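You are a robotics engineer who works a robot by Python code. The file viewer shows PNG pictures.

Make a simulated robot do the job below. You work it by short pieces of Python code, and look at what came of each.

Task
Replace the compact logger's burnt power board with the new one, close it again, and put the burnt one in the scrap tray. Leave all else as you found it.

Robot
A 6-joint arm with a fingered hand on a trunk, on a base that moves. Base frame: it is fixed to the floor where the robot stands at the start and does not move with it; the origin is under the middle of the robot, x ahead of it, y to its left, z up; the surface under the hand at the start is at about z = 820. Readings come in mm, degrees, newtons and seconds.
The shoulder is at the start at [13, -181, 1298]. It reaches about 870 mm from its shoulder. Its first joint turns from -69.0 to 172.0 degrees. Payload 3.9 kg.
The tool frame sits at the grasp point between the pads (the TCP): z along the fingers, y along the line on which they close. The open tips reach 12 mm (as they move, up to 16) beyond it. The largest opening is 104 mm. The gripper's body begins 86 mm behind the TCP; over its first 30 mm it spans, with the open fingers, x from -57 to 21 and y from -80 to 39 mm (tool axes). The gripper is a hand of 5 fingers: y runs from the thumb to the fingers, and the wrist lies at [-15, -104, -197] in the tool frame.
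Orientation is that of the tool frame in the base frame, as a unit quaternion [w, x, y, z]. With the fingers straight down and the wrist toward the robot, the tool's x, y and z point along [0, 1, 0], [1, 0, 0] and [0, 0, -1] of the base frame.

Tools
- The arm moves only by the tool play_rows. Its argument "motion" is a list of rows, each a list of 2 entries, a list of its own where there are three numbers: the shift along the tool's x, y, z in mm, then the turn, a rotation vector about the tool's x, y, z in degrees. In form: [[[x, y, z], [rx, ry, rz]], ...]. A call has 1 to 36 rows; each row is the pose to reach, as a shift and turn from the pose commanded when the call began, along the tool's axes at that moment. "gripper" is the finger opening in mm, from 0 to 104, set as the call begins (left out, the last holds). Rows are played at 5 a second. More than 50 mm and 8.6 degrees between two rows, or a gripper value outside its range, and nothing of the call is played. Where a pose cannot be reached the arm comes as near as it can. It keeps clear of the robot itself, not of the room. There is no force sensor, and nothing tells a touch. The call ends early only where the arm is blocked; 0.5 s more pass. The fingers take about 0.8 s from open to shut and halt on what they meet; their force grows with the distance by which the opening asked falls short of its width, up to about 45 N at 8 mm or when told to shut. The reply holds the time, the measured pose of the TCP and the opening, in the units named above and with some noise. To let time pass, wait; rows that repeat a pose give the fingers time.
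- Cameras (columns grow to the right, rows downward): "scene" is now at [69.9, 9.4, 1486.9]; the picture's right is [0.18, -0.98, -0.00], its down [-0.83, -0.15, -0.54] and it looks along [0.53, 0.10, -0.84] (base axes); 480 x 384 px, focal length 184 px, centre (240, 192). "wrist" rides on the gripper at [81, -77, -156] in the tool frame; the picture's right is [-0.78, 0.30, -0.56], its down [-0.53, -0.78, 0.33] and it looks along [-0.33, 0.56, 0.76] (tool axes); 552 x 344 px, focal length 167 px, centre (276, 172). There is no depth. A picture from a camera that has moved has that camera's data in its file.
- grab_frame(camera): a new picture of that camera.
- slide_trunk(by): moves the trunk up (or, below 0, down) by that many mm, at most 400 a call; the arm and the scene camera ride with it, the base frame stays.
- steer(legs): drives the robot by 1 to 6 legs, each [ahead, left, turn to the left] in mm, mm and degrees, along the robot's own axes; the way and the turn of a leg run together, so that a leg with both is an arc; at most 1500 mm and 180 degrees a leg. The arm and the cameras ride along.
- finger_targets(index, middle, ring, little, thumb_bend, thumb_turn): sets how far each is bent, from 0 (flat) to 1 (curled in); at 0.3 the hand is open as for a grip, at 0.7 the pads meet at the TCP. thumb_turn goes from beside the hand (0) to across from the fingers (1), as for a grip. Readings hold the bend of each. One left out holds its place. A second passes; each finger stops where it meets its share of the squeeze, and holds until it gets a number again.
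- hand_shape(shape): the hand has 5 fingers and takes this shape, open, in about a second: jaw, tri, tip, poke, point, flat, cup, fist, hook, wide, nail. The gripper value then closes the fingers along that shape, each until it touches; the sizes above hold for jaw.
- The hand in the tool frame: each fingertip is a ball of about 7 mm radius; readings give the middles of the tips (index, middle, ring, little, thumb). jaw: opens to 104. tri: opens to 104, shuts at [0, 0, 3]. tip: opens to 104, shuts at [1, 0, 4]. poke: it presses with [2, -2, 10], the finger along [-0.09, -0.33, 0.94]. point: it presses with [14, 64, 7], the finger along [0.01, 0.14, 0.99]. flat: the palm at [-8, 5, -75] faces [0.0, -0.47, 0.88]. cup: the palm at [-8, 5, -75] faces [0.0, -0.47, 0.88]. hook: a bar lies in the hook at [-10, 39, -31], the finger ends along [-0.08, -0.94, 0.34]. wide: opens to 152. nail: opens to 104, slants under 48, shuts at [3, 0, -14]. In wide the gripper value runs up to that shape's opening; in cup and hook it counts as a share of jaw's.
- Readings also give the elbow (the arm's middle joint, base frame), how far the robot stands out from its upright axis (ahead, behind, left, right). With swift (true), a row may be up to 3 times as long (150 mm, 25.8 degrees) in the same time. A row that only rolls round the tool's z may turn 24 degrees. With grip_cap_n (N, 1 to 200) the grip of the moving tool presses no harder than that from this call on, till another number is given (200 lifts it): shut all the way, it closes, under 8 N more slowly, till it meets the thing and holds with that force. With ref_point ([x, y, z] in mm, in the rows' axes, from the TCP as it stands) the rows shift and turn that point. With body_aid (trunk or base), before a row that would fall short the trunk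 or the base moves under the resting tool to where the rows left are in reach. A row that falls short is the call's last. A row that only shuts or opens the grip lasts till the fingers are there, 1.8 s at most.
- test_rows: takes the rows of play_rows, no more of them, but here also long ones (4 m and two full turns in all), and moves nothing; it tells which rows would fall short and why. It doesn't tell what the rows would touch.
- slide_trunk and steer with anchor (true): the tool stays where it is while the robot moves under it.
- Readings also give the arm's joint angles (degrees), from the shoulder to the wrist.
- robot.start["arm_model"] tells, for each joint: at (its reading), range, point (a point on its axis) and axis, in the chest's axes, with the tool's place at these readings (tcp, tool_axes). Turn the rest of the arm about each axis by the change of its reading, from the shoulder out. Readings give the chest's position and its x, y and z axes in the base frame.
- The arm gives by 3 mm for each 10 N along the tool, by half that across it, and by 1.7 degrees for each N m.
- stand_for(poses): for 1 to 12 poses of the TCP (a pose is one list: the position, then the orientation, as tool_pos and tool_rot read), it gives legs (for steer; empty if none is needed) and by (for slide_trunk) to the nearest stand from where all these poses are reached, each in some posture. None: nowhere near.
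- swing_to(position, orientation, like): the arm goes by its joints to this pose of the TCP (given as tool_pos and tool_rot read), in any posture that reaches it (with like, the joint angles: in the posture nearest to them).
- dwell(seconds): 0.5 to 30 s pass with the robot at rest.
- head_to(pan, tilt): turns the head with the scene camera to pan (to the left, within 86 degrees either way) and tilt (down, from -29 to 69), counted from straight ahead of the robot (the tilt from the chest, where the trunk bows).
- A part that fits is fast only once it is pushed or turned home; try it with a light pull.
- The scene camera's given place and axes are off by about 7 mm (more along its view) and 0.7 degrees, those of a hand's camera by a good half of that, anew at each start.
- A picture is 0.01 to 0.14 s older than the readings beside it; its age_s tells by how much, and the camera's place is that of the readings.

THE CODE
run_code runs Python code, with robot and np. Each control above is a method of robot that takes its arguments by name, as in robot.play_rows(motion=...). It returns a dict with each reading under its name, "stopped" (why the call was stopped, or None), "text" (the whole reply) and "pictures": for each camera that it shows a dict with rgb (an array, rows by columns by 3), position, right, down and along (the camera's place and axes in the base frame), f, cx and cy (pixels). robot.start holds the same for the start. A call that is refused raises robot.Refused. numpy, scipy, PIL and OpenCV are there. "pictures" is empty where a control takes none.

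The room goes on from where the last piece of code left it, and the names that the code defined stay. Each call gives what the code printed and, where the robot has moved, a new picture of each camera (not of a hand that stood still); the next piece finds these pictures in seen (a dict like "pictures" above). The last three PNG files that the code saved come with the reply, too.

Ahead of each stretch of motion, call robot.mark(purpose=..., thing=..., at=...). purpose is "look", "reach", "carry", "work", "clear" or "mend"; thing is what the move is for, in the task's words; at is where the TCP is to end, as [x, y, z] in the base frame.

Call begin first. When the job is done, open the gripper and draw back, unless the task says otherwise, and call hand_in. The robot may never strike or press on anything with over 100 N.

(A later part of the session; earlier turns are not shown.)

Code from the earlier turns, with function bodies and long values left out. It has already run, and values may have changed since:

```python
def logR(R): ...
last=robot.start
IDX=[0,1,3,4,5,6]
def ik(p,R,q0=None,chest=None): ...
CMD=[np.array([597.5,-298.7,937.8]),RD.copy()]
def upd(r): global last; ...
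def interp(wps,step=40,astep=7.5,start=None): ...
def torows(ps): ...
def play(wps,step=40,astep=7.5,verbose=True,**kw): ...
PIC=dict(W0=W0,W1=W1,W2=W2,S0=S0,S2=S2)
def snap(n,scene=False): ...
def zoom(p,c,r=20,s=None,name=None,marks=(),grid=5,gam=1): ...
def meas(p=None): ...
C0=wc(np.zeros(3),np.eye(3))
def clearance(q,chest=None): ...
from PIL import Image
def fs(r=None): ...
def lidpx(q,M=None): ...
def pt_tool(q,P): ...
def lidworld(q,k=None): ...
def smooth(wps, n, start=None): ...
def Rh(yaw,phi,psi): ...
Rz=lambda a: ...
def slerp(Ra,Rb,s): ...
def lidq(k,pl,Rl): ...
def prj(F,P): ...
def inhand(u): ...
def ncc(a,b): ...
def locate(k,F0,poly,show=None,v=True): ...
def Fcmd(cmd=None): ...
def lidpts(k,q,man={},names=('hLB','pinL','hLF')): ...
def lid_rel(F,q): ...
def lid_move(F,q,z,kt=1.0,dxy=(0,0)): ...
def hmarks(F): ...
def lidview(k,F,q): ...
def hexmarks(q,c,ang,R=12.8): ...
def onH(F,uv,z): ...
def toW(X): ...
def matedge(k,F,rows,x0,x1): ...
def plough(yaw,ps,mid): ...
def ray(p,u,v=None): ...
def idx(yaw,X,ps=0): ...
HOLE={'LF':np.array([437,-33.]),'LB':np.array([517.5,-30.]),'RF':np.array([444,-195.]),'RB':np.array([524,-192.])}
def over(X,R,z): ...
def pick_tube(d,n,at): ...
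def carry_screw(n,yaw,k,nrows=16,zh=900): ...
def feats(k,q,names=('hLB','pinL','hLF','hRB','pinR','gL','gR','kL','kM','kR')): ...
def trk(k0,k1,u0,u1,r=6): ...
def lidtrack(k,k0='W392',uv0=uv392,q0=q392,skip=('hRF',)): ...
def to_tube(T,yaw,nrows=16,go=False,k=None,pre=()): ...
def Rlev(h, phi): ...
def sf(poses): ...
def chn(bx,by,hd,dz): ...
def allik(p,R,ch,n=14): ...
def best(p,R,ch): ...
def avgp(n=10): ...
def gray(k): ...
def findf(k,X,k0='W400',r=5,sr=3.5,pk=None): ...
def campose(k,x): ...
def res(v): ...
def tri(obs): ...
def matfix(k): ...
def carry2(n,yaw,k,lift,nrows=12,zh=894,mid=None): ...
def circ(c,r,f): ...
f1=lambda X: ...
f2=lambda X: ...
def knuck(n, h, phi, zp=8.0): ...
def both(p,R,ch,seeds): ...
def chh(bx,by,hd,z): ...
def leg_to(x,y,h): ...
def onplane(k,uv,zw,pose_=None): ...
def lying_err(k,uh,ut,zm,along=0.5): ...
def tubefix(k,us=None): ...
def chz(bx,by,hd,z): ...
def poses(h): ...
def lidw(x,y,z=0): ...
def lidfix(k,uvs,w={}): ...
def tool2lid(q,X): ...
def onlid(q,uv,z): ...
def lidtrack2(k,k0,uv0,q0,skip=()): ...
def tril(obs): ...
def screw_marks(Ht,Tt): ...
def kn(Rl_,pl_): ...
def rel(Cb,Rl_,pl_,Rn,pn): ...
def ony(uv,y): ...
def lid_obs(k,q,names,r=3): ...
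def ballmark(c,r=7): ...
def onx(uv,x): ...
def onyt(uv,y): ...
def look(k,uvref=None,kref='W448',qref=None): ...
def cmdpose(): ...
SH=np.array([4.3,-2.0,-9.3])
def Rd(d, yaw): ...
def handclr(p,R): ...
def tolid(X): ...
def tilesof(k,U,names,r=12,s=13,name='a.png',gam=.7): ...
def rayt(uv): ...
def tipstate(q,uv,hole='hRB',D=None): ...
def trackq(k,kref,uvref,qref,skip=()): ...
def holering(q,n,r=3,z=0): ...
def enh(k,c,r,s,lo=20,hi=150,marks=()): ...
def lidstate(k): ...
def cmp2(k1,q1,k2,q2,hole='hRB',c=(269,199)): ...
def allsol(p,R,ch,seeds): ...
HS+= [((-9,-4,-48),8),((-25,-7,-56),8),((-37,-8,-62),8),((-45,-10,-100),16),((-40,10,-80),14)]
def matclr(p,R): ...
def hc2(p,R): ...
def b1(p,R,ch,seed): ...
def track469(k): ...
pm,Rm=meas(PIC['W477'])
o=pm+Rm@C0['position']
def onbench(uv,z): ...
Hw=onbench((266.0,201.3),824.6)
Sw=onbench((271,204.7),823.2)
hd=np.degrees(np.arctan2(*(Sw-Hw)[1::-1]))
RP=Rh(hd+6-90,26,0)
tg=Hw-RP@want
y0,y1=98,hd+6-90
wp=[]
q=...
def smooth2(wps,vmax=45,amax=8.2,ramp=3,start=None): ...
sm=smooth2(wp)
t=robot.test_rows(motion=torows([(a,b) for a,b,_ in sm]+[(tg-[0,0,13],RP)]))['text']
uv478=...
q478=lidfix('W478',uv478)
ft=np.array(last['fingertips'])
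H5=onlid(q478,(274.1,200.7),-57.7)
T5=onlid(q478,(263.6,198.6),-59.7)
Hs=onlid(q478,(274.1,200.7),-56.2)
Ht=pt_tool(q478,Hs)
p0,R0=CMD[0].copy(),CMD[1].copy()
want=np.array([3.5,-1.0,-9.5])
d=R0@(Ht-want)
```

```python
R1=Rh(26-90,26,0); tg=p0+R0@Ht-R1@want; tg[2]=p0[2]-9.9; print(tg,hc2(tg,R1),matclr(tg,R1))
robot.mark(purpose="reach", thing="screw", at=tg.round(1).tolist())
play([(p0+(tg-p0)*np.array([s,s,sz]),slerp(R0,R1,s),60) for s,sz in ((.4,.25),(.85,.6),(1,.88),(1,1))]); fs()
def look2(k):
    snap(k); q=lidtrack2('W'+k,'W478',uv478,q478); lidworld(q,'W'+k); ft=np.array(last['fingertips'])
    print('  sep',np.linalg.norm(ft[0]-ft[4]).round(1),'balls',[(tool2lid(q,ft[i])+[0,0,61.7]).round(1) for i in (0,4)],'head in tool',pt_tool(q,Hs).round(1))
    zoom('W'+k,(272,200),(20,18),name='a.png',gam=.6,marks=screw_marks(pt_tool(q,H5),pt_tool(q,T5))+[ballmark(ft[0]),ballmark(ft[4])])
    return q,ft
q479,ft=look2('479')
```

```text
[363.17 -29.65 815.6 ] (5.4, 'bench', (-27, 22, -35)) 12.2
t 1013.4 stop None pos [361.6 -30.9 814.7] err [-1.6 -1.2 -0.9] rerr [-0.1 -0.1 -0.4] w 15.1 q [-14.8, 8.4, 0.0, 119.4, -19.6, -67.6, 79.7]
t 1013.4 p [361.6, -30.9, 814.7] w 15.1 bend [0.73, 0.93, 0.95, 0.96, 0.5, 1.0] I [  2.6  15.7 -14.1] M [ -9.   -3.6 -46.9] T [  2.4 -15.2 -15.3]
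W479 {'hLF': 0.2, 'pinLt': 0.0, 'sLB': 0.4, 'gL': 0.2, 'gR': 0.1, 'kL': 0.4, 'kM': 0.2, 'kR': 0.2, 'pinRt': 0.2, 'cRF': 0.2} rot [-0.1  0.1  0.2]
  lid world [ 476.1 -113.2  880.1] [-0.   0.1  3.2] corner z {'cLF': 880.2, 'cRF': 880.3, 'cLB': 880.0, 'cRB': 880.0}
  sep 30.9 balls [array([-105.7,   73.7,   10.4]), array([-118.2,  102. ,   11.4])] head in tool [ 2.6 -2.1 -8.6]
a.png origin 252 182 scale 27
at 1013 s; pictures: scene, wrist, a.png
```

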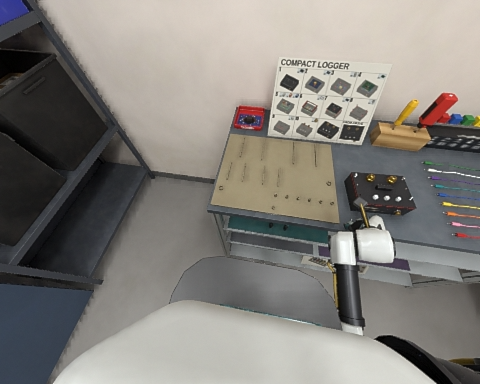

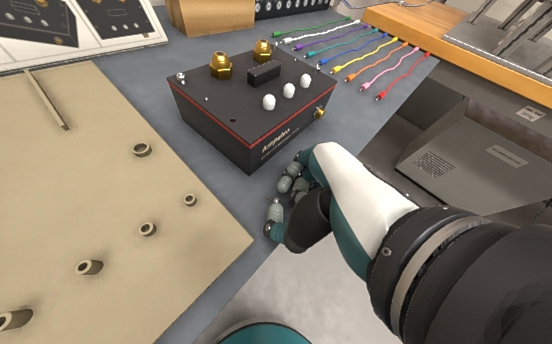

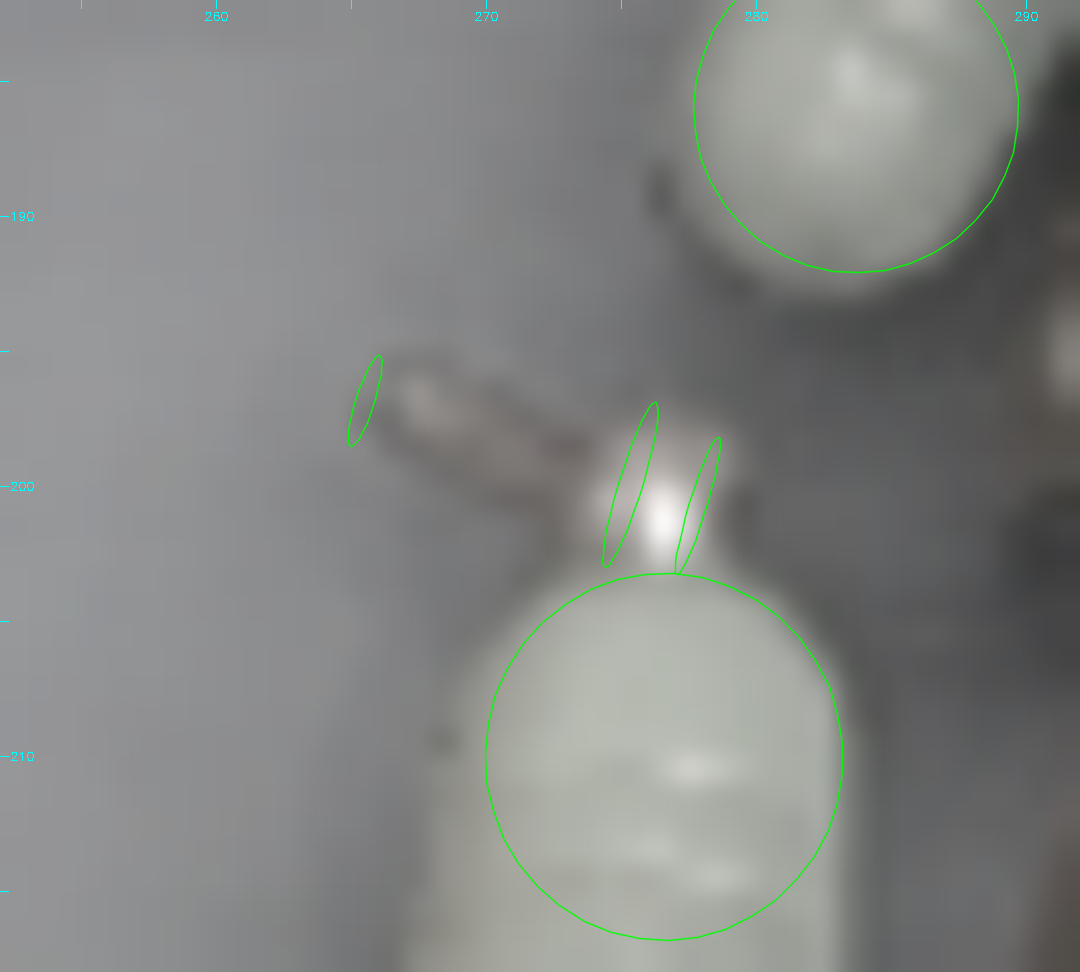

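```python
p0,R0=CMD[0].copy(),CMD[1].copy(); tg=p0+R0@np.array([-.4,-.9,0]); tg[2]=p0[2]-1.3
robot.mark(purpose="reach", thing="screw", at=tg.round(1).tolist())
play([(tg,R0,60)]*4,gripper=4.8,grip_cap_n=3); fs(); q480,ft=look2('480')
```

```text
t 1014.7 stop None pos [360.9 -29.3 813. ] err [-1.5 -0.3 -1.3] rerr [-0.1 -0.1 -0.4] w 7.7 q [-15.1, 8.1, 0.0, 119.4, -19.9, -67.2, 79.7]
t 1014.7 p [360.9, -29.3, 813.0] w 7.7 bend [0.74, 0.95, 0.97, 0.98, 0.5, 1.0] I [  3.5  10.3 -14.2] M [ -9.   -4.  -49.8] T [  3.7  -9.5 -16.6]
W480 {'hLF': 0.1, 'pinLt': 0.4, 'sLB': 0.1, 'gL': 0.1, 'gR': 0.2, 'kL': 0.4, 'kM': 0.4, 'kR': 0.3, 'sRF': 0.2, 'pinRt': 0.2, 'cRF': 0.1} rot [-0.1 -0.   0.3]
  lid world [ 475.7 -113.2  880.7] [-0.2  0.   3.1] corner z {'cLF': 880.5, 'cRF': 881.0, 'cLB': 880.4, 'cRB': 880.9}
  sep 19.9 balls [array([-108.5,   80.1,    9.2]), array([-116.9,   98. ,   11.4])] head in tool [ 4.2 -0.5 -9.7]
a.png origin 252 182 scale 27
at 1015 s; pictures: scene, wrist, a.png
```

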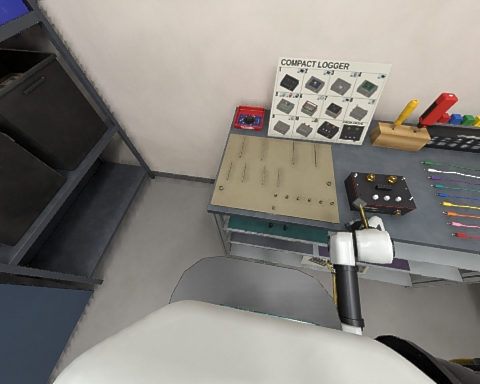

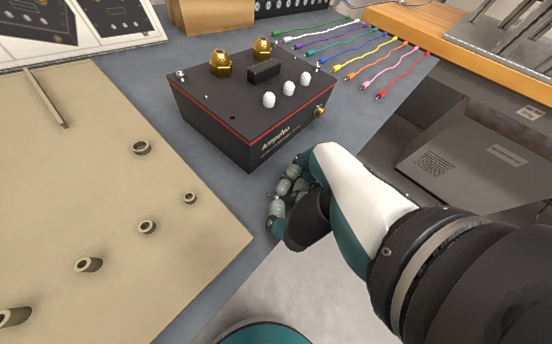

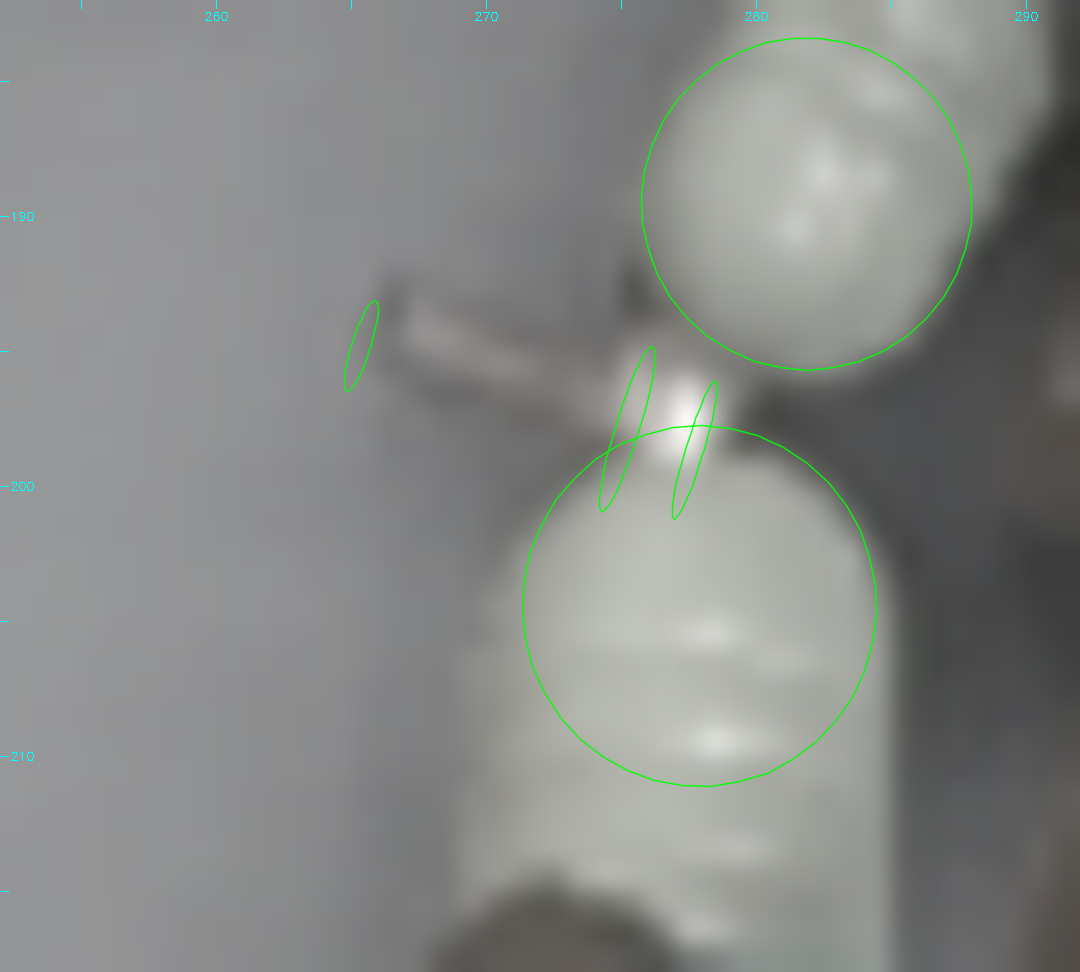

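```python
p0,R0=CMD[0].copy(),CMD[1].copy()
robot.mark(purpose="carry", thing="screw", at=(p0+[0,0,14]).round(1).tolist())
play([(p0+[0.15*z,0,z],R0,60) for z in (1,3.5,7,11,14)]); fs(); q481,ft=look2('481')
ims=[zoom(k,(272,197),(12,8),s=26,gam=.7) for k in ('W480','W481')]
Image.fromarray(np.hstack(ims)).save('b.png')
```

```text
t 1016.3 stop None pos [364.3 -30.5 827.4] err [-0.2 -1.5 -0.9] rerr [-0.1 -0.1 -0.4] w 4.6 q [-14.2, 8.8, 0.0, 121.1, -19.0, -69.8, 79.0]
t 1016.3 p [364.3, -30.5, 827.4] w 4.6 bend [0.75, 0.96, 0.98, 0.99, 0.5, 1.0] I [  4.   9. -13.] M [ -9.   -3.5 -52.8] T [  3.7  -9.5 -16.6]
W481 {'hLF': 0.1, 'pinLt': 0.2, 'sLB': 0.2, 'gL': 0.2, 'gR': 0.4, 'kL': 0.2, 'kM': 0.4, 'kR': 0.3, 'sRF': 0.3, 'pinRt': 0.2, 'cRF': 0.1} rot [-0.2  0.1  0.3]
  lid world [ 475.9 -113.   879.8] [-0.1  0.2  3.2] corner z {'cLF': 879.8, 'cRF': 880.2, 'cLB': 879.4, 'cRB': 879.8}
  sep 18.8 balls [array([-105.3,   80. ,   21.2]), array([-114.1,   96.4,   24.3])] head in tool [-3.3 -3.1  0.9]
a.png origin 252 182 scale 27
at 1016 s; pictures: scene, wrist, a.png, b.png
```

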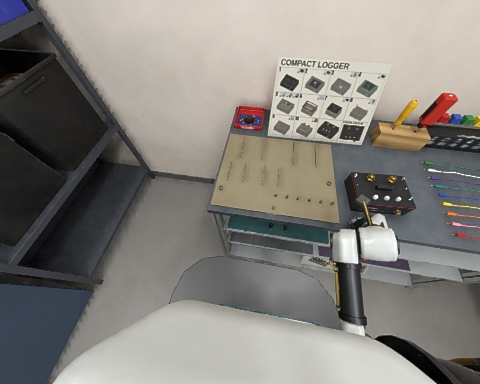

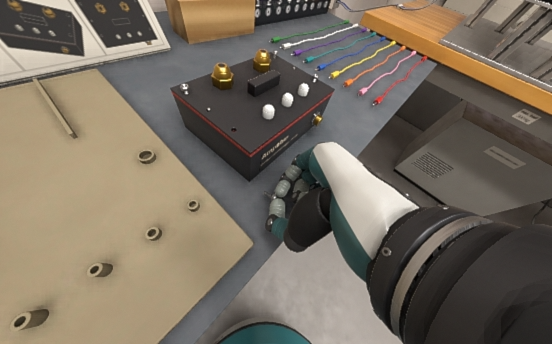

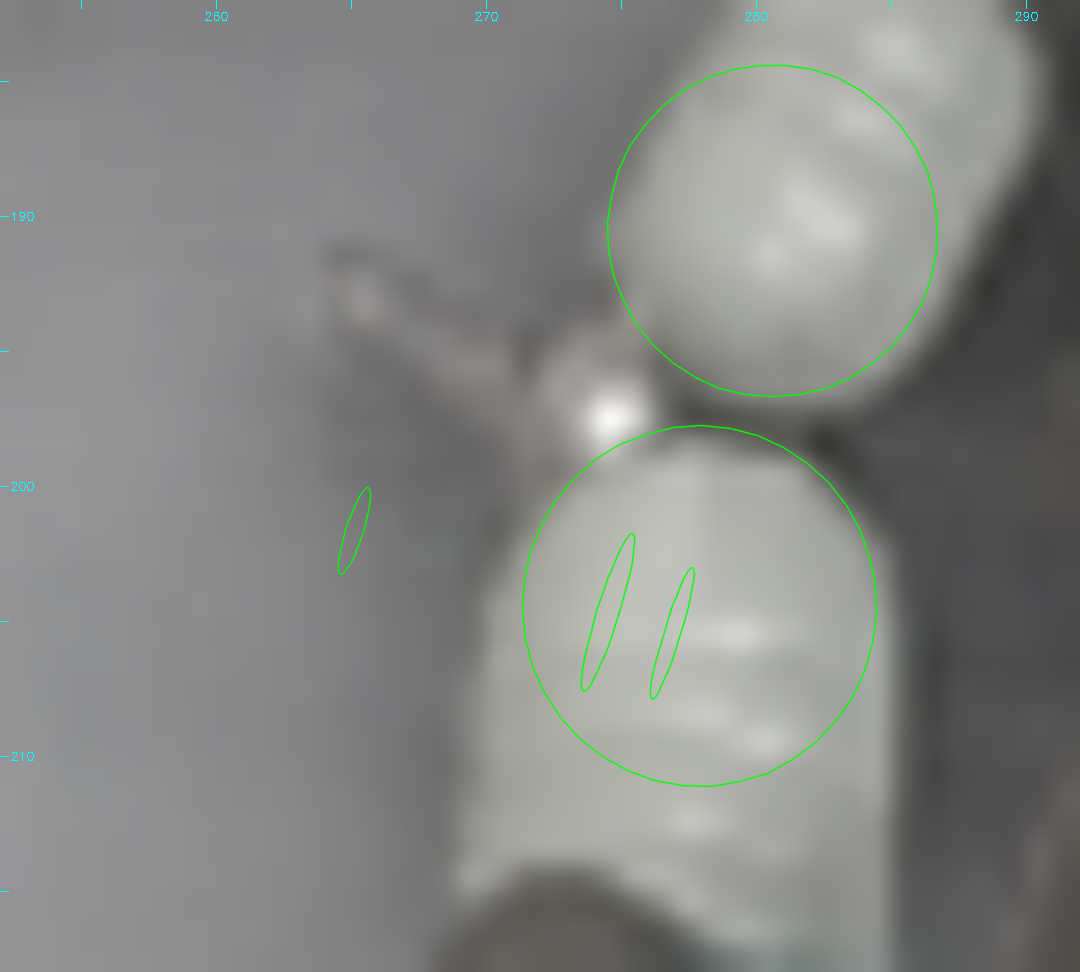

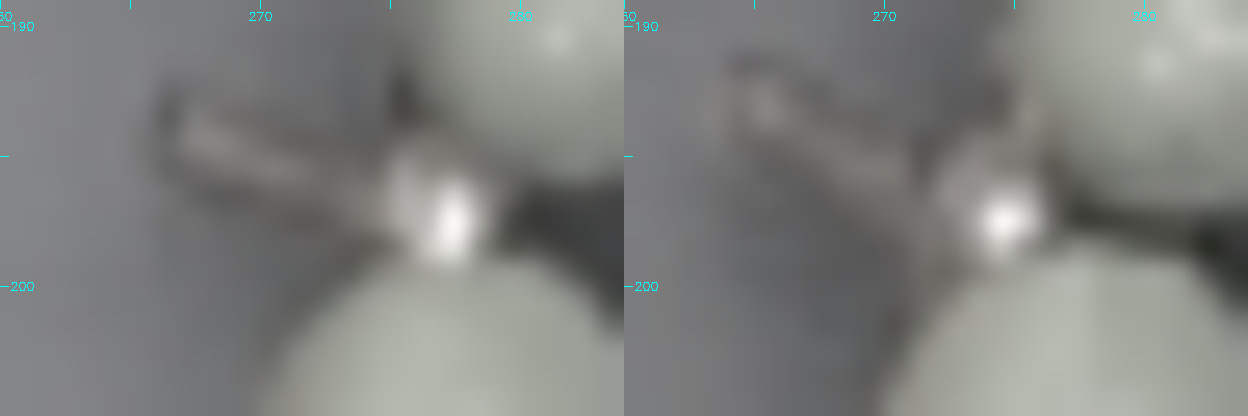

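```python
r=upd(robot.dwell(seconds=2.5)); fs(); snap('482')
ims=[zoom(k,(272,196),(12,8),s=26,gam=.7) for k in ('W481','W482')]
Image.fromarray(np.hstack(ims)).save('b.png')
```

```text
t 1018.8 p [364.2, -30.5, 827.2] w 4.6 bend [0.75, 0.94, 0.97, 0.97, 0.5, 1.0] I [  4.   9. -13.] M [ -8.4  -3.5 -48.9] T [  3.7  -9.5 -16.6]
at 1019 s; pictures: scene, wrist, b.png
```

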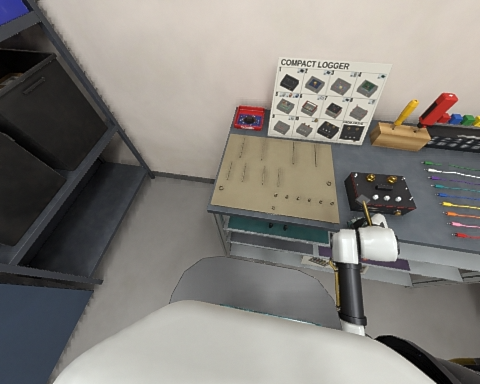

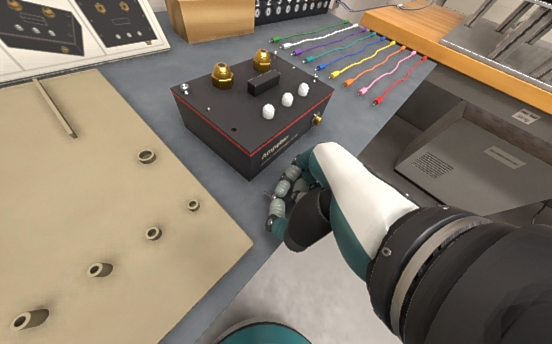

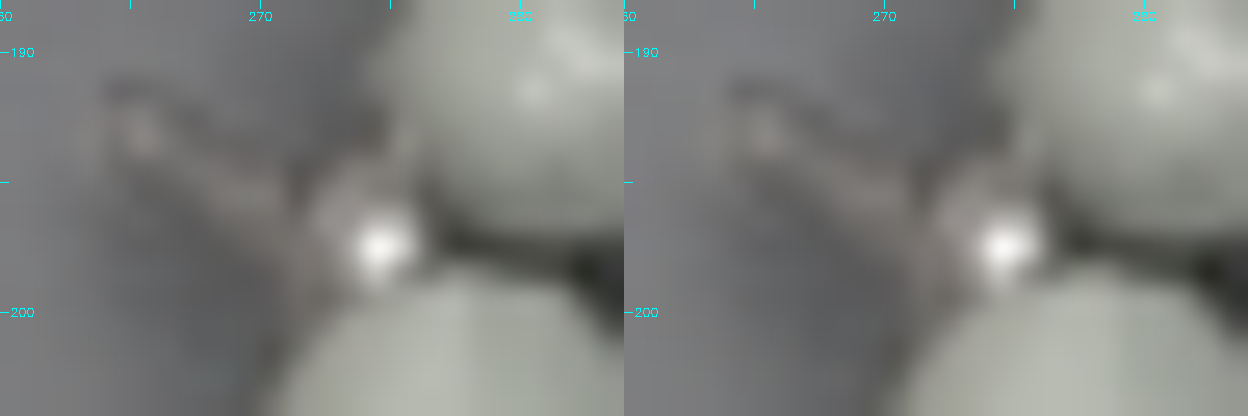

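```python
Cp=C0['position']
Hb=pt_tool(q480,onlid(q480,(276.7,197.4),-56.2)); Tb=pt_tool(q480,onlid(q480,(266.0,194.2),-58.2)); print('before',Hb,Tb,np.linalg.norm(Tb-Hb),np.linalg.norm(Hb-Cp),np.linalg.norm(Tb-Cp))
print(' dist',np.linalg.norm(Hb-[3.5,10.3,-14.2]),np.linalg.norm(Hb-[3.7,-9.5,-16.6]))
print('A',np.linalg.norm(SH-[3.5,7.7,-13.3]),np.linalg.norm(SH-[3.2,-12,-15]),np.linalg.norm(SH-Cp))
for D in np.arange(179,187,1.):
    X=Cp+rayt((273.7,197.3))*D; print(D,X.round(1),np.linalg.norm(X-[4,9,-13]).round(1),np.linalg.norm(X-[3.7,-9.5,-16.6]).round(1))
for D in np.arange(184,193,1.):
    print(D,(Cp+rayt((263.8,192.7))*D).round(1))
```

```text
before [ 4.18  0.57 -9.72] [14.71  0.77 -2.3 ] 12.873060635951832 191.37574074798366 193.4568999011245
 dist 10.736638562681199 12.205510389972233
A 10.522832318344713 11.562871615649808 190.57229679574436
179.0 [ 11.8  -5.6 -17.9] 17.3 9.1
180.0 [ 11.4  -5.2 -17.1] 16.5 8.9
181.0 [ 11.   -4.8 -16.3] 15.8 8.7
182.0 [ 10.6  -4.3 -15.5] 15.1 8.7
183.0 [ 10.2  -3.9 -14.7] 14.4 8.8
184.0 [  9.8  -3.5 -13.8] 13.8 9.0
185.0 [  9.4  -3.1 -13. ] 13.2 9.3
186.0 [  9.   -2.6 -12.2] 12.7 9.7
184.0 [20.8 -2.7 -9.3]
185.0 [20.4 -2.3 -8.5]
186.0 [20.1 -1.8 -7.7]
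187.0 [19.8 -1.4 -6.8]
188.0 [19.4 -1.  -6. ]
189.0 [19.1 -0.5 -5.1]
190.0 [18.7 -0.1 -4.3]
191.0 [18.4  0.3 -3.5]
192.0 [18.1  0.8 -2.6]
at 1019 s; pictures: none, as the robot has not moved
```

```python
SH2=Cp+rayt((273.7,197.3))*190.3; ST2=Cp+rayt((263.8,192.7))*193.0; sa2=(ST2-SH2); print(SH2,ST2,np.linalg.norm(sa2)); sa2/=np.linalg.norm(sa2)
ry=rayt((263.8,192.7)); e=ry-sa2*(ry@sa2); e/=np.linalg.norm(e); d2=sa2*np.cos(np.radians(17))+e*np.sin(np.radians(17)); print(sa2,d2,'elev',np.degrees(np.arcsin(ry@d2)))
HS[0]=((4,9,-13),7.5); HS[1]=((3.7,-9.5,-16.6),8.5)
qc=np.array(last['joint angles'],float); ch0=(np.array(last['chest position'],float),np.array(last['chest axes'],float).T)
for yaw in (-20,-10,0,10,20,30,45):
    R=Rd(d2,yaw); p=np.r_[HOLE['LF'],876]-R@ST2
    print(yaw,b1(p,R,ch0,[10,10,0,110,-10,-70,-20]),handclr(p,R),tolid(p+R@Cp).round(0))
```

```text
[ 7.31 -0.81 -8.74] [17.71  1.18 -1.81] 12.65985283206859
[0.82 0.16 0.55] [0.62 0.27 0.74] elev 31.156917745639525
-20 (18, [26, -3, 86, -43, -97, -3], 59) (1.7, 'lid', (4, 9, -13)) [-10. 244.  94.]
-10 (20, [23, -3, 92, -41, -92, -12], 60) (1.7, 'lid', (4, 9, -13)) [-39. 246.  94.]
0 (20, [20, -3, 97, -36, -89, -21], 61) (1.7, 'lid', (4, 9, -13)) [-67. 242.  94.]
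10 (22, [17, -1, 102, -30, -86, -30], 61) (1.7, 'lid', (4, 9, -13)) [-95. 234.  94.]
20 (24, [14, 1, 106, -23, -84, -38], 62) (1.7, 'lid', (4, 9, -13)) [-120.  221.   94.]
30 (26, [12, 3, 110, -14, -83, -46], 61) (1.7, 'lid', (4, 9, -13)) [-143.  203.   94.]
45 (29, [9, 10, 115, 1, -82, -56], 61) (1.7, 'lid', (4, 9, -13)) [-171.  170.   94.]
at 1019 s; pictures: none, as the robot has not moved
```

```python
RI2=Rd(d2,40); pI=np.r_[HOLE['LF']+[0.3,0.3],881.3+8]-RI2@ST2; print(pI)
p0,R0=CMD[0].copy(),CMD[1].copy()
wp=[(p0+[6,-3,22],slerp(R0,RI2,.08)),(np.array([382,-42,885.]),slerp(R0,RI2,.3)),(np.array([405,-48,908.]),slerp(R0,RI2,.6)),(pI+[-8,-3,10],slerp(R0,RI2,.92)),(pI,RI2)]
sm=smooth2(wp,vmax=20,amax=7.5); print(len(sm))
q=qc.copy(); ok=True
for a,b,_ in sm:
    q,e=ik(a,b,q); print(a.round(0),round(e,1),q[IDX].round(0),clearance(q),handclr(a,b)[:2],tolid(a+b@ST2).round(0))
t=robot.test_rows(motion=torows([(a,b) for a,b,_ in sm]+[(pI-[0,0,15],RI2)]))['text']; print(t.split('\n')[0])
```

```text
[448.61 -45.58 899.31]
20
[366. -30. 833.] 0.0 [-13.  10. 121. -18. -71.  77.] (64, 'bench', 13) (19.1, 'bench') [-91.  95. -40.]
[368. -31. 842.] 0.0 [-12.  11. 122. -17. -73.  72.] (68, 'logger', 13) (22.0, 'lid') [-89.  95. -31.]
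[372. -33. 854.] 0.0 [-11.  12. 124. -15. -74.  66.] (70, 'logger', 13) (17.2, 'lid') [-86.  94. -20.]
[375. -36. 863.] 0.0 [ -9.  13. 125. -14. -76.  59.] (72, 'logger', 13) (14.5, 'lid') [-84.  93. -12.]
[378. -38. 872.] 0.0 [ -8.  14. 125. -12. -77.  51.] (76, 'logger', 13) (15.3, 'lid') [-82.  92.  -5.]
[381. -41. 881.] 0.0 [ -7.  15. 126. -10. -79.  44.] (81, 'logger', 13) (16.2, 'lid') [-80.  91.   3.]
[384. -43. 887.] 0.0 [ -5.  16. 126.  -9. -80.  37.] (85, 'logger', 13) (17.6, 'lid') [-77.  90.   8.]
[389. -44. 892.] 0.0 [ -3.  16. 126.  -8. -81.  29.] (87, 'logger', 13) (18.8, 'lid') [-74.  89.  11.]
[393. -45. 896.] 0.0 [ -2.  16. 126.  -7. -81.  22.] (89, 'logger', 13) (21.2, 'lid') [-71.  89.  14.]
[397. -46. 900.] 0.0 [ -0.  15. 125.  -6. -82.  14.] (91, 'logger', 13) (24.5, 'lid') [-69.  88.  17.]
[402. -47. 905.] 0.0 [  1.  15. 125.  -5. -83.   6.] (94, 'logger', 13) (28.3, 'lid') [-66.  87.  21.]
[407. -48. 908.] 0.0 [  3.  15. 124.  -4. -84.  -1.] (95, 'logger', 13) (30.7, 'lid') [-63.  86.  23.]
[413. -48. 908.] 0.0 [  4.  14. 123.  -4. -84.  -9.] (94, 'logger', 13) (30.1, 'lid') [-58.  85.  22.]
[420. -48. 909.] 0.0 [  6.  13. 122.  -4. -84. -17.] (92, 'logger', 13) (29.4, 'lid') [-54.  85.  21.]
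[426. -48. 909.] 0.0 [  7.  12. 121.  -4. -85. -25.] (90, 'logger', 13) (28.6, 'lid') [-49.  84.  20.]
[432. -48. 909.] 0.0 [  9.  11. 119.  -4. -85. -33.] (89, 'logger', 13) (27.7, 'lid') [-44.  82.  19.]
[439. -49. 909.] 0.0 [ 10.  10. 118.  -3. -86. -40.] (87, 'logger', 13) (26.8, 'lid') [-40.  81.  19.]
[444. -47. 905.] 0.0 [ 11.   9. 117.  -4. -85. -47.] (81, 'logger', 13) (21.8, 'lid') [-36.  81.  14.]
[447. -46. 901.] 0.0 [ 11.   8. 115.  -4. -85. -51.] (76, 'logger', 13) (17.0, 'lid') [-34.  81.  10.]
[449. -46. 899.] 0.0 [ 11.   8. 115.  -4. -84. -53.] (74, 'logger', 13) (15.0, 'lid') [-32.  81.   8.]
every row is in reach
at 1019 s; pictures: scene, wrist
```

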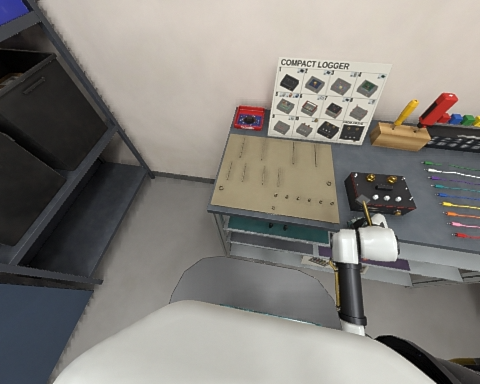

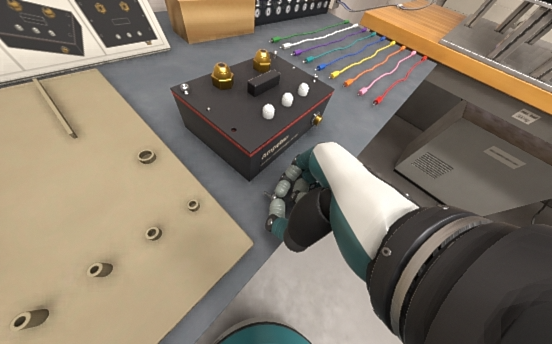

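```python
robot.mark(purpose="carry", thing="screw", at=pI.round(1).tolist())
play(sm,astep=8.55); fs(); snap('483')
q483=lidq('W483',np.array([475.7,-113.1,880.8]),Rz(3.1)); U3=lidpx(q483)
zoom('W483',(264,195),(20,16),name='a.png',gam=.7,marks=[holering(q483,'hLF')]+screw_marks(SH2,ST2))
tilesof('W483',U3,['hLF','pinLt','sLB','cLF','gL','cLB','kL','kM','kR','sRF','pinRt','cRF'],r=11,s=14,name='b.png')
```

```text
t 1023.6 stop None pos [448.  -46.1 897.4] err [-0.6 -0.5 -1.9] rerr [ 0.2  0.2 -0. ] w 4.6 q [10.5, 7.1, 0.0, 115.6, -4.9, -84.6, -53.0]
t 1023.6 p [448.0, -46.1, 897.4] w 4.6 bend [0.75, 0.93, 0.95, 0.96, 0.5, 1.0] I [  4.    9.8 -14.2] M [ -8.6  -4.3 -47.8] T [  3.4  -9.6 -15.1]
a.png origin 244 179 scale 31
at 1024 s; pictures: scene, wrist, a.png, b.png
```

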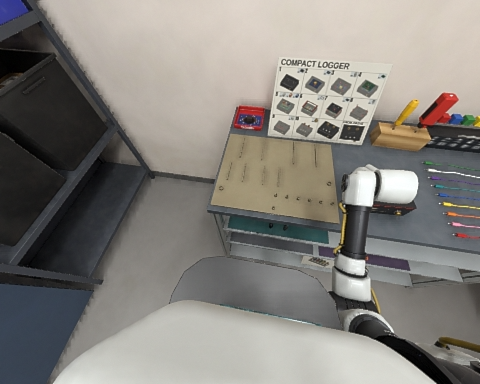

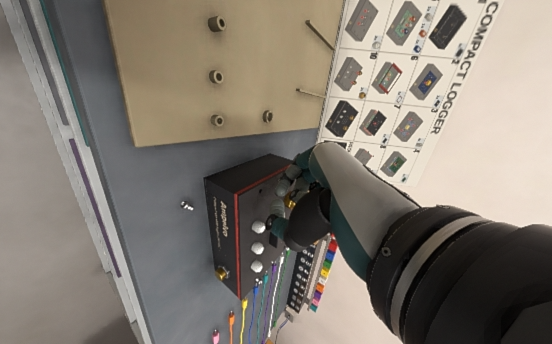

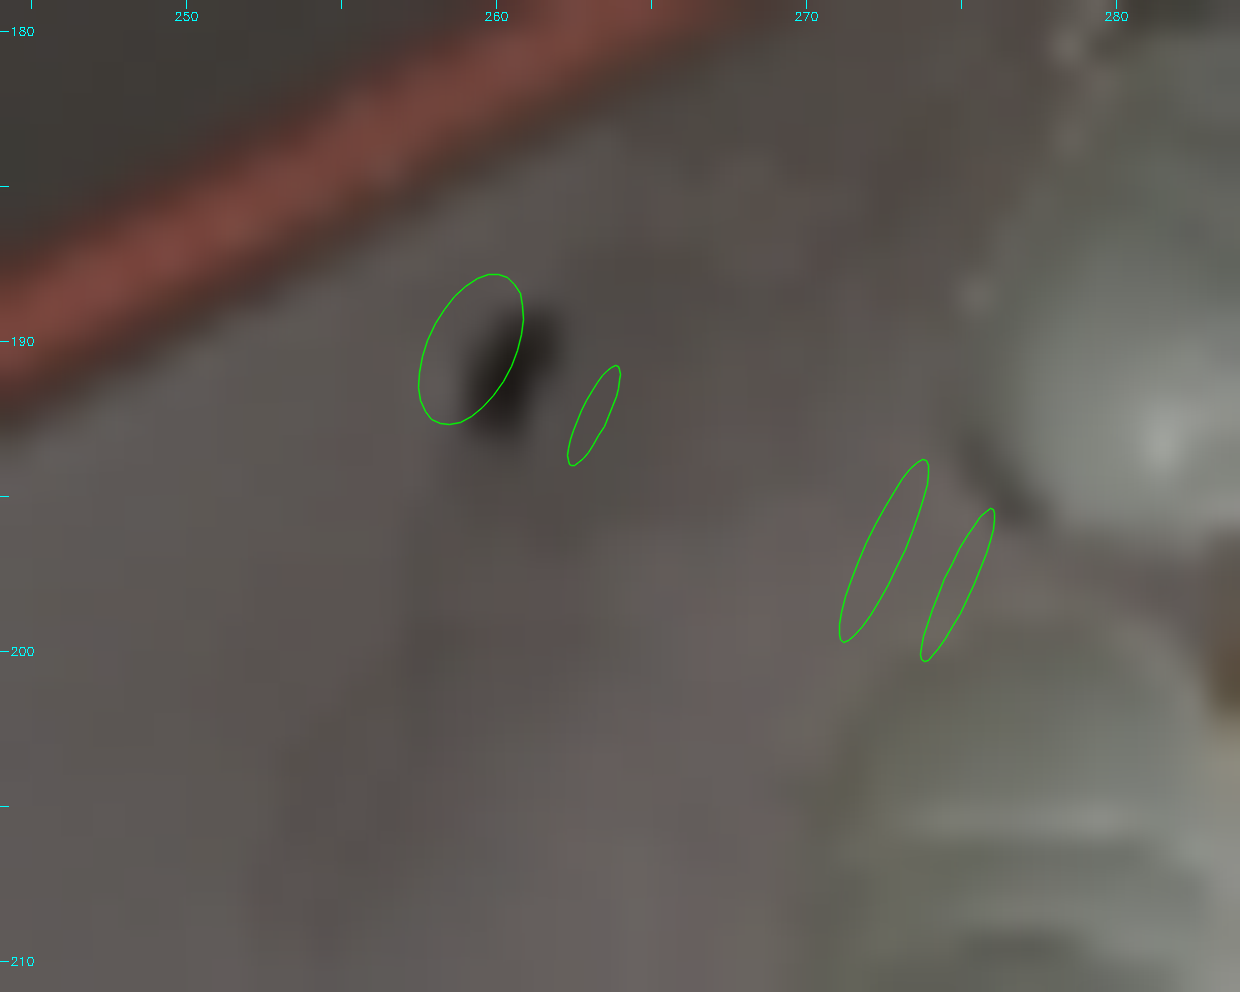

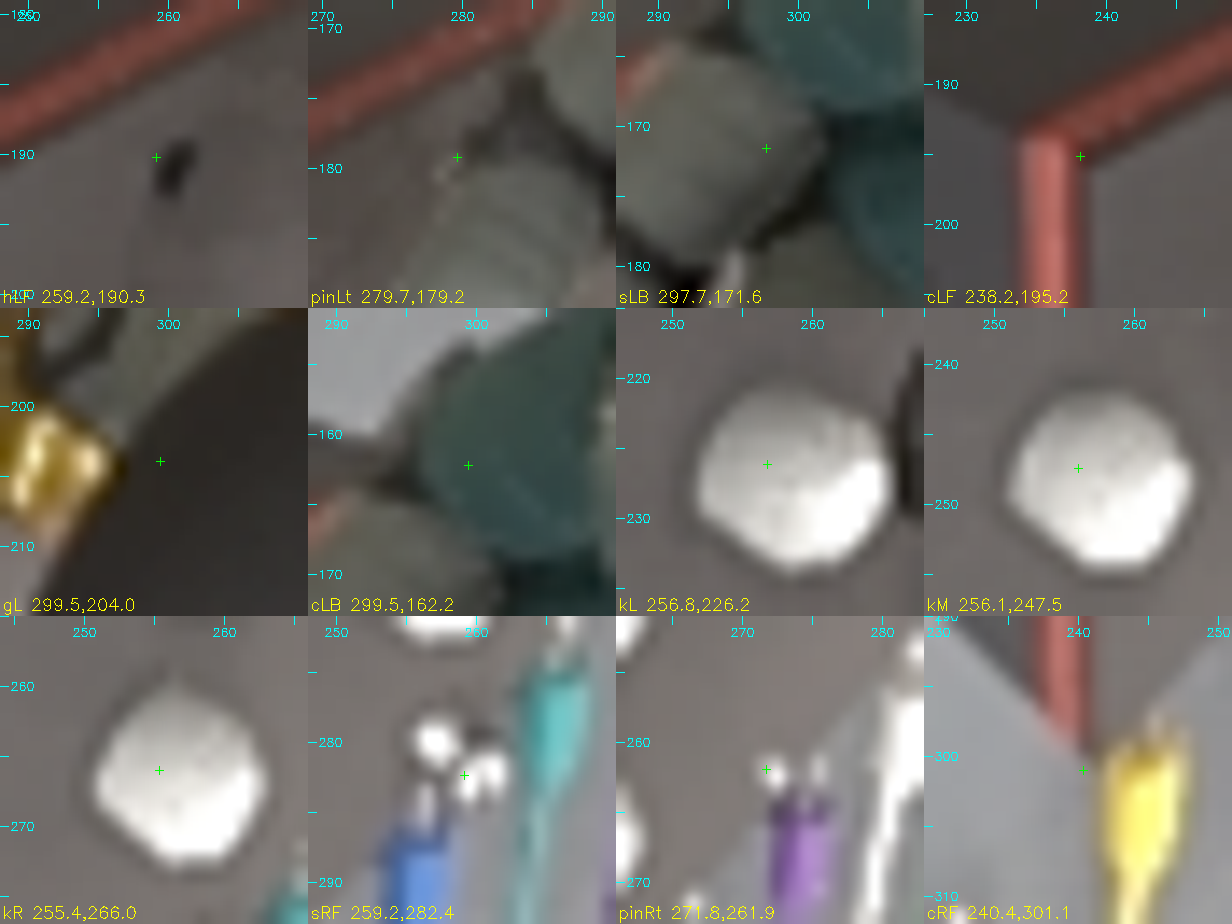

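```python
uv483={'hLF':(260.4,191.1),'kL':(258.5,227.1),'kM':(257.5,248.3),'kR':(256.8,266.7),'sRF':(260.2,282.6),'pinRt':(272.4,262.4),'cLF':(239.2,195.9)}
q483=lidfix('W483',uv483); lidworld(q483,'W483')
zoom('W483',(187,206),(12,10),name='a.png',gam=.7)
```

```text
W483 {'hLF': 0.2, 'kL': 0.7, 'kM': 0.5, 'kR': 0.5, 'sRF': 0.2, 'pinRt': 0.2, 'cLF': 0.3} rot [-0.1 -0.1  0.1]
  lid world [ 476.6 -114.   881.9] [-0.1 -0.1  3.1] corner z {'cLF': 881.8, 'cRF': 882.0, 'cLB': 881.9, 'cRB': 882.1}
a.png origin 175 196 scale 50
at 1024 s; pictures: a.png
```

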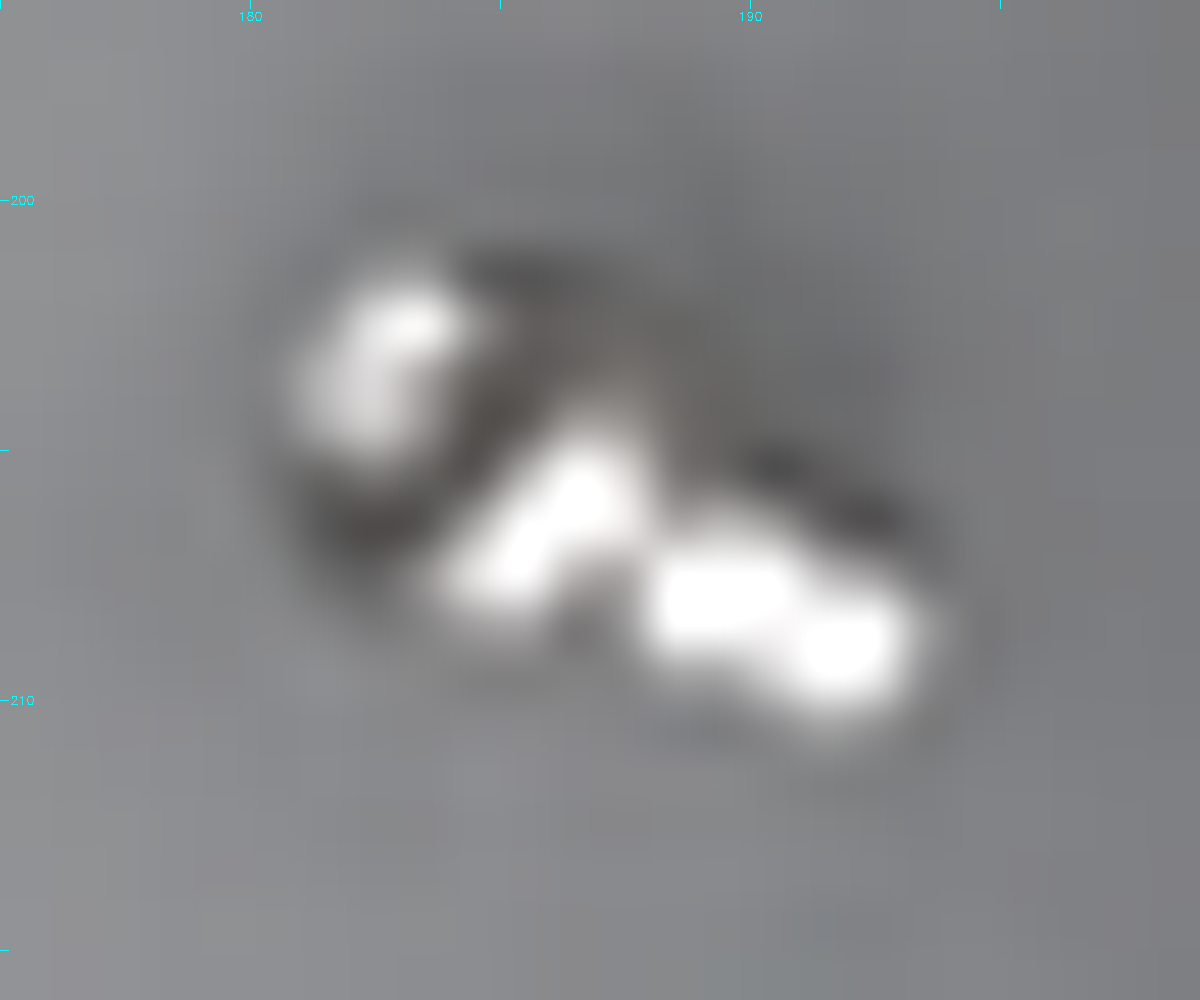

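```python
H6=onlid(q483,(184.8,205.2),-57.7); T6=onlid(q483,(192.3,208.6),-59.7); hd=np.degrees(np.arctan2(*(T6-H6)[1::-1]))+3.1; print(H6,T6,np.linalg.norm(T6-H6),hd)
Hs=onlid(q483,(184.8,205.2),-56.2); pm,Rm=meas(PIC['W483']); Hw=pm+Rm@pt_tool(q483,Hs); print(Hw)
zoom('W483',(187,206),(12,10),name='a.png',gam=.7,marks=screw_marks(pt_tool(q483,H6),pt_tool(q483,T6)))
want=np.array([3.0,-1.0,-9.5])
for hh in (-30,-20,-10,0,10):
  for ph in (15,25,35):
    R=Rh(hh-90,ph,0); p=Hw-R@want; keep=list(HS); HS[:]=keep[2:7]+keep[8:]; hc=handclr(p,R); HS[:]=keep
    print(hh,ph,b1(p,R,ch0,[-10,5,0,115,-30,-72,90]),hc,matclr(p,R))
```

```text
[-92.05  65.74 -57.7 ] [-83.66  55.36 -59.7 ] 13.491929398066267 -47.92499001804487
[380.15 -52.58 825.38]
a.png origin 175 196 scale 50
-30 15 (8, [13, -1, 92, -42, -107, 114], 24) (2.6, 'lid', (4, -33, -23)) 32.0
-30 25 (17, [8, -3, 95, -48, -98, 120], 32) (4.8, 'lid', (4, -33, -23)) 29.9
-30 35 (18, [3, -5, 96, -54, -89, 129], 33) (-0.7, 'bench', (-27, 22, -35)) 24.6
-20 15 (14, [9, -1, 97, -41, -101, 106], 29) (8.2, 'lid', (4, -33, -23)) 30.1
-20 25 (20, [4, -3, 100, -45, -92, 113], 38) (6.0, 'bench', (-27, 22, -35)) 29.2
-20 35 (19, [-1, -4, 101, -50, -82, 121], 34) (-0.7, 'bench', (-27, 22, -35)) 25.2
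-10 15 (19, [6, 0, 101, -39, -96, 98], 32) (8.9, 'bench', (4, -33, -23)) 29.1
-10 25 (22, [0, -1, 104, -41, -86, 105], 43) (6.0, 'bench', (-27, 22, -35)) 28.6
-10 35 (22, [-5, -1, 105, -45, -75, 114], 34) (-0.7, 'bench', (-27, 22, -35)) 26.6
0 15 (24, [2, 2, 105, -35, -91, 90], 35) (8.9, 'bench', (4, -33, -23)) 29.1
0 25 (25, [-3, 2, 108, -36, -81, 98], 45) (6.0, 'bench', (-27, 22, -35)) 28.9
0 35 (25, [-9, 2, 109, -38, -70, 107], 35) (-0.7, 'bench', (-27, 22, -35)) 28.6
10 15 (27, [-1, 4, 109, -30, -86, 82], 36) (8.9, 'bench', (4, -33, -23)) 30.0
10 25 (29, [-7, 6, 112, -28, -76, 91], 45) (6.0, 'bench', (-27, 22, -35)) 30.2
10 35 (30, [-12, 7, 112, -29, -64, 101], 35) (-0.7, 'bench', (-27, 22, -35)) 30.3
at 1024 s; pictures: a.png
```

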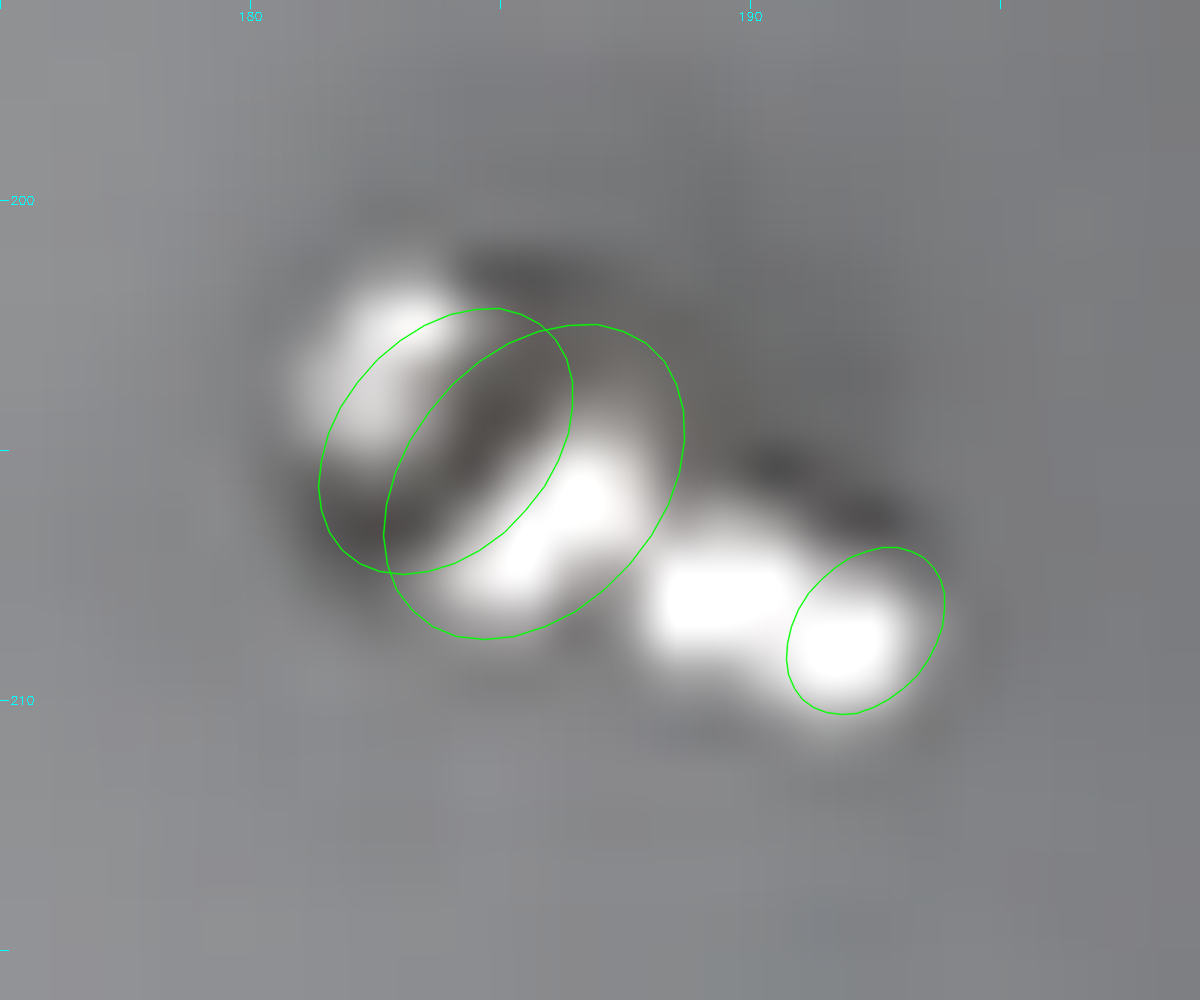

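```python
STv=np.array([16.8,0,-8.0]); 
for d_ in ((0.9,0.08,0.43),(0.85,0.1,0.52)):
  for yaw in (15,30,45,60,75,90):
    R=Rd(d_,yaw); p=np.r_[HOLE['LF'],877]-R@STv
    print(d_,yaw,b1(p,R,ch0,[10,10,0,110,-10,-50,-40]),handclr(p,R),tolid(p+R@Cp).round(0))
for hh in (10,20,30):
  for ph in (5,10):
    R=Rh(hh-90,ph,0); p=np.array([372,-76,824.6])-R@want; keep=list(HS); HS[:]=keep[2:7]+keep[8:]; hc=handclr(p,R); HS[:]=keep
    print(hh,ph,b1(p,R,ch0,[-10,5,0,115,-30,-72,90]),hc)
```

```text
(0.9, 0.08, 0.43) 15 (17, [2, -6, 102, -53, -51, -28], 35) (0.9, 'lid', (4, 9, -13)) [-140.  234.    9.]
(0.9, 0.08, 0.43) 30 (22, [-3, -1, 110, -33, -45, -44], 39) (0.9, 'lid', (4, 9, -13)) [-176.  201.    9.]
(0.9, 0.08, 0.43) 45 (27, [-8, 8, 117, -10, -42, -59], 38) (0.9, 'lid', (4, 9, -13)) [-202.  160.    9.]
(0.9, 0.08, 0.43) 60 (24, [-12, 22, 120, 14, -38, -69], 38) (0.9, 'lid', (4, 9, -13)) [-217.  114.    9.]
(0.9, 0.08, 0.43) 75 (25, [-14, 38, 119, 42, -31, -84], 40) (0.9, 'lid', (4, 9, -13)) [-219.   65.    9.]
(0.9, 0.08, 0.43) 90 (29, [-13, 53, 115, 82, -28, -113], 41) (-1.0, 'kL', (4, -33, -23)) [-209.   17.    9.]
(0.85, 0.1, 0.52) 15 (17, [4, -6, 105, -45, -58, -31], 49) (0.6, 'lid', (4, 9, -13)) [-137.  234.   27.]
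(0.85, 0.1, 0.52) 30 (23, [-1, 0, 112, -26, -53, -47], 45) (0.6, 'lid', (4, 9, -13)) [-173.  202.   27.]
(0.85, 0.1, 0.52) 45 (26, [-5, 10, 118, -5, -51, -58], 42) (0.6, 'lid', (4, 9, -13)) [-199.  161.   27.]
(0.85, 0.1, 0.52) 60 (23, [-9, 23, 121, 17, -46, -67], 41) (0.6, 'lid', (4, 9, -13)) [-214.  115.   27.]
(0.85, 0.1, 0.52) 75 (24, [-11, 38, 120, 42, -39, -79], 43) (0.6, 'lid', (4, 9, -13)) [-217.   67.   27.]
(0.85, 0.1, 0.52) 90 (28, [-10, 51, 116, 74, -37, -103], 44) (-0.2, 'kL', (4, -33, -23)) [-207.   20.   27.]
10 5 (20, [3, 8, 105, -28, -95, 77], 32) (8.3, 'bench', (4, -33, -23))
10 10 (24, [0, 9, 108, -26, -91, 81], 38) (8.3, 'bench', (4, -33, -23))
20 5 (25, [0, 10, 108, -23, -90, 70], 33) (8.3, 'bench', (4, -33, -23))
20 10 (29, [-3, 12, 111, -20, -86, 74], 38) (8.3, 'bench', (4, -33, -23))
30 5 (30, [-2, 14, 111, -17, -85, 63], 33) (8.3, 'bench', (4, -33, -23))
30 10 (31, [-5, 16, 113, -13, -81, 68], 38) (8.3, 'bench', (4, -33, -23))
at 1024 s; pictures: none, as the robot has not moved
```

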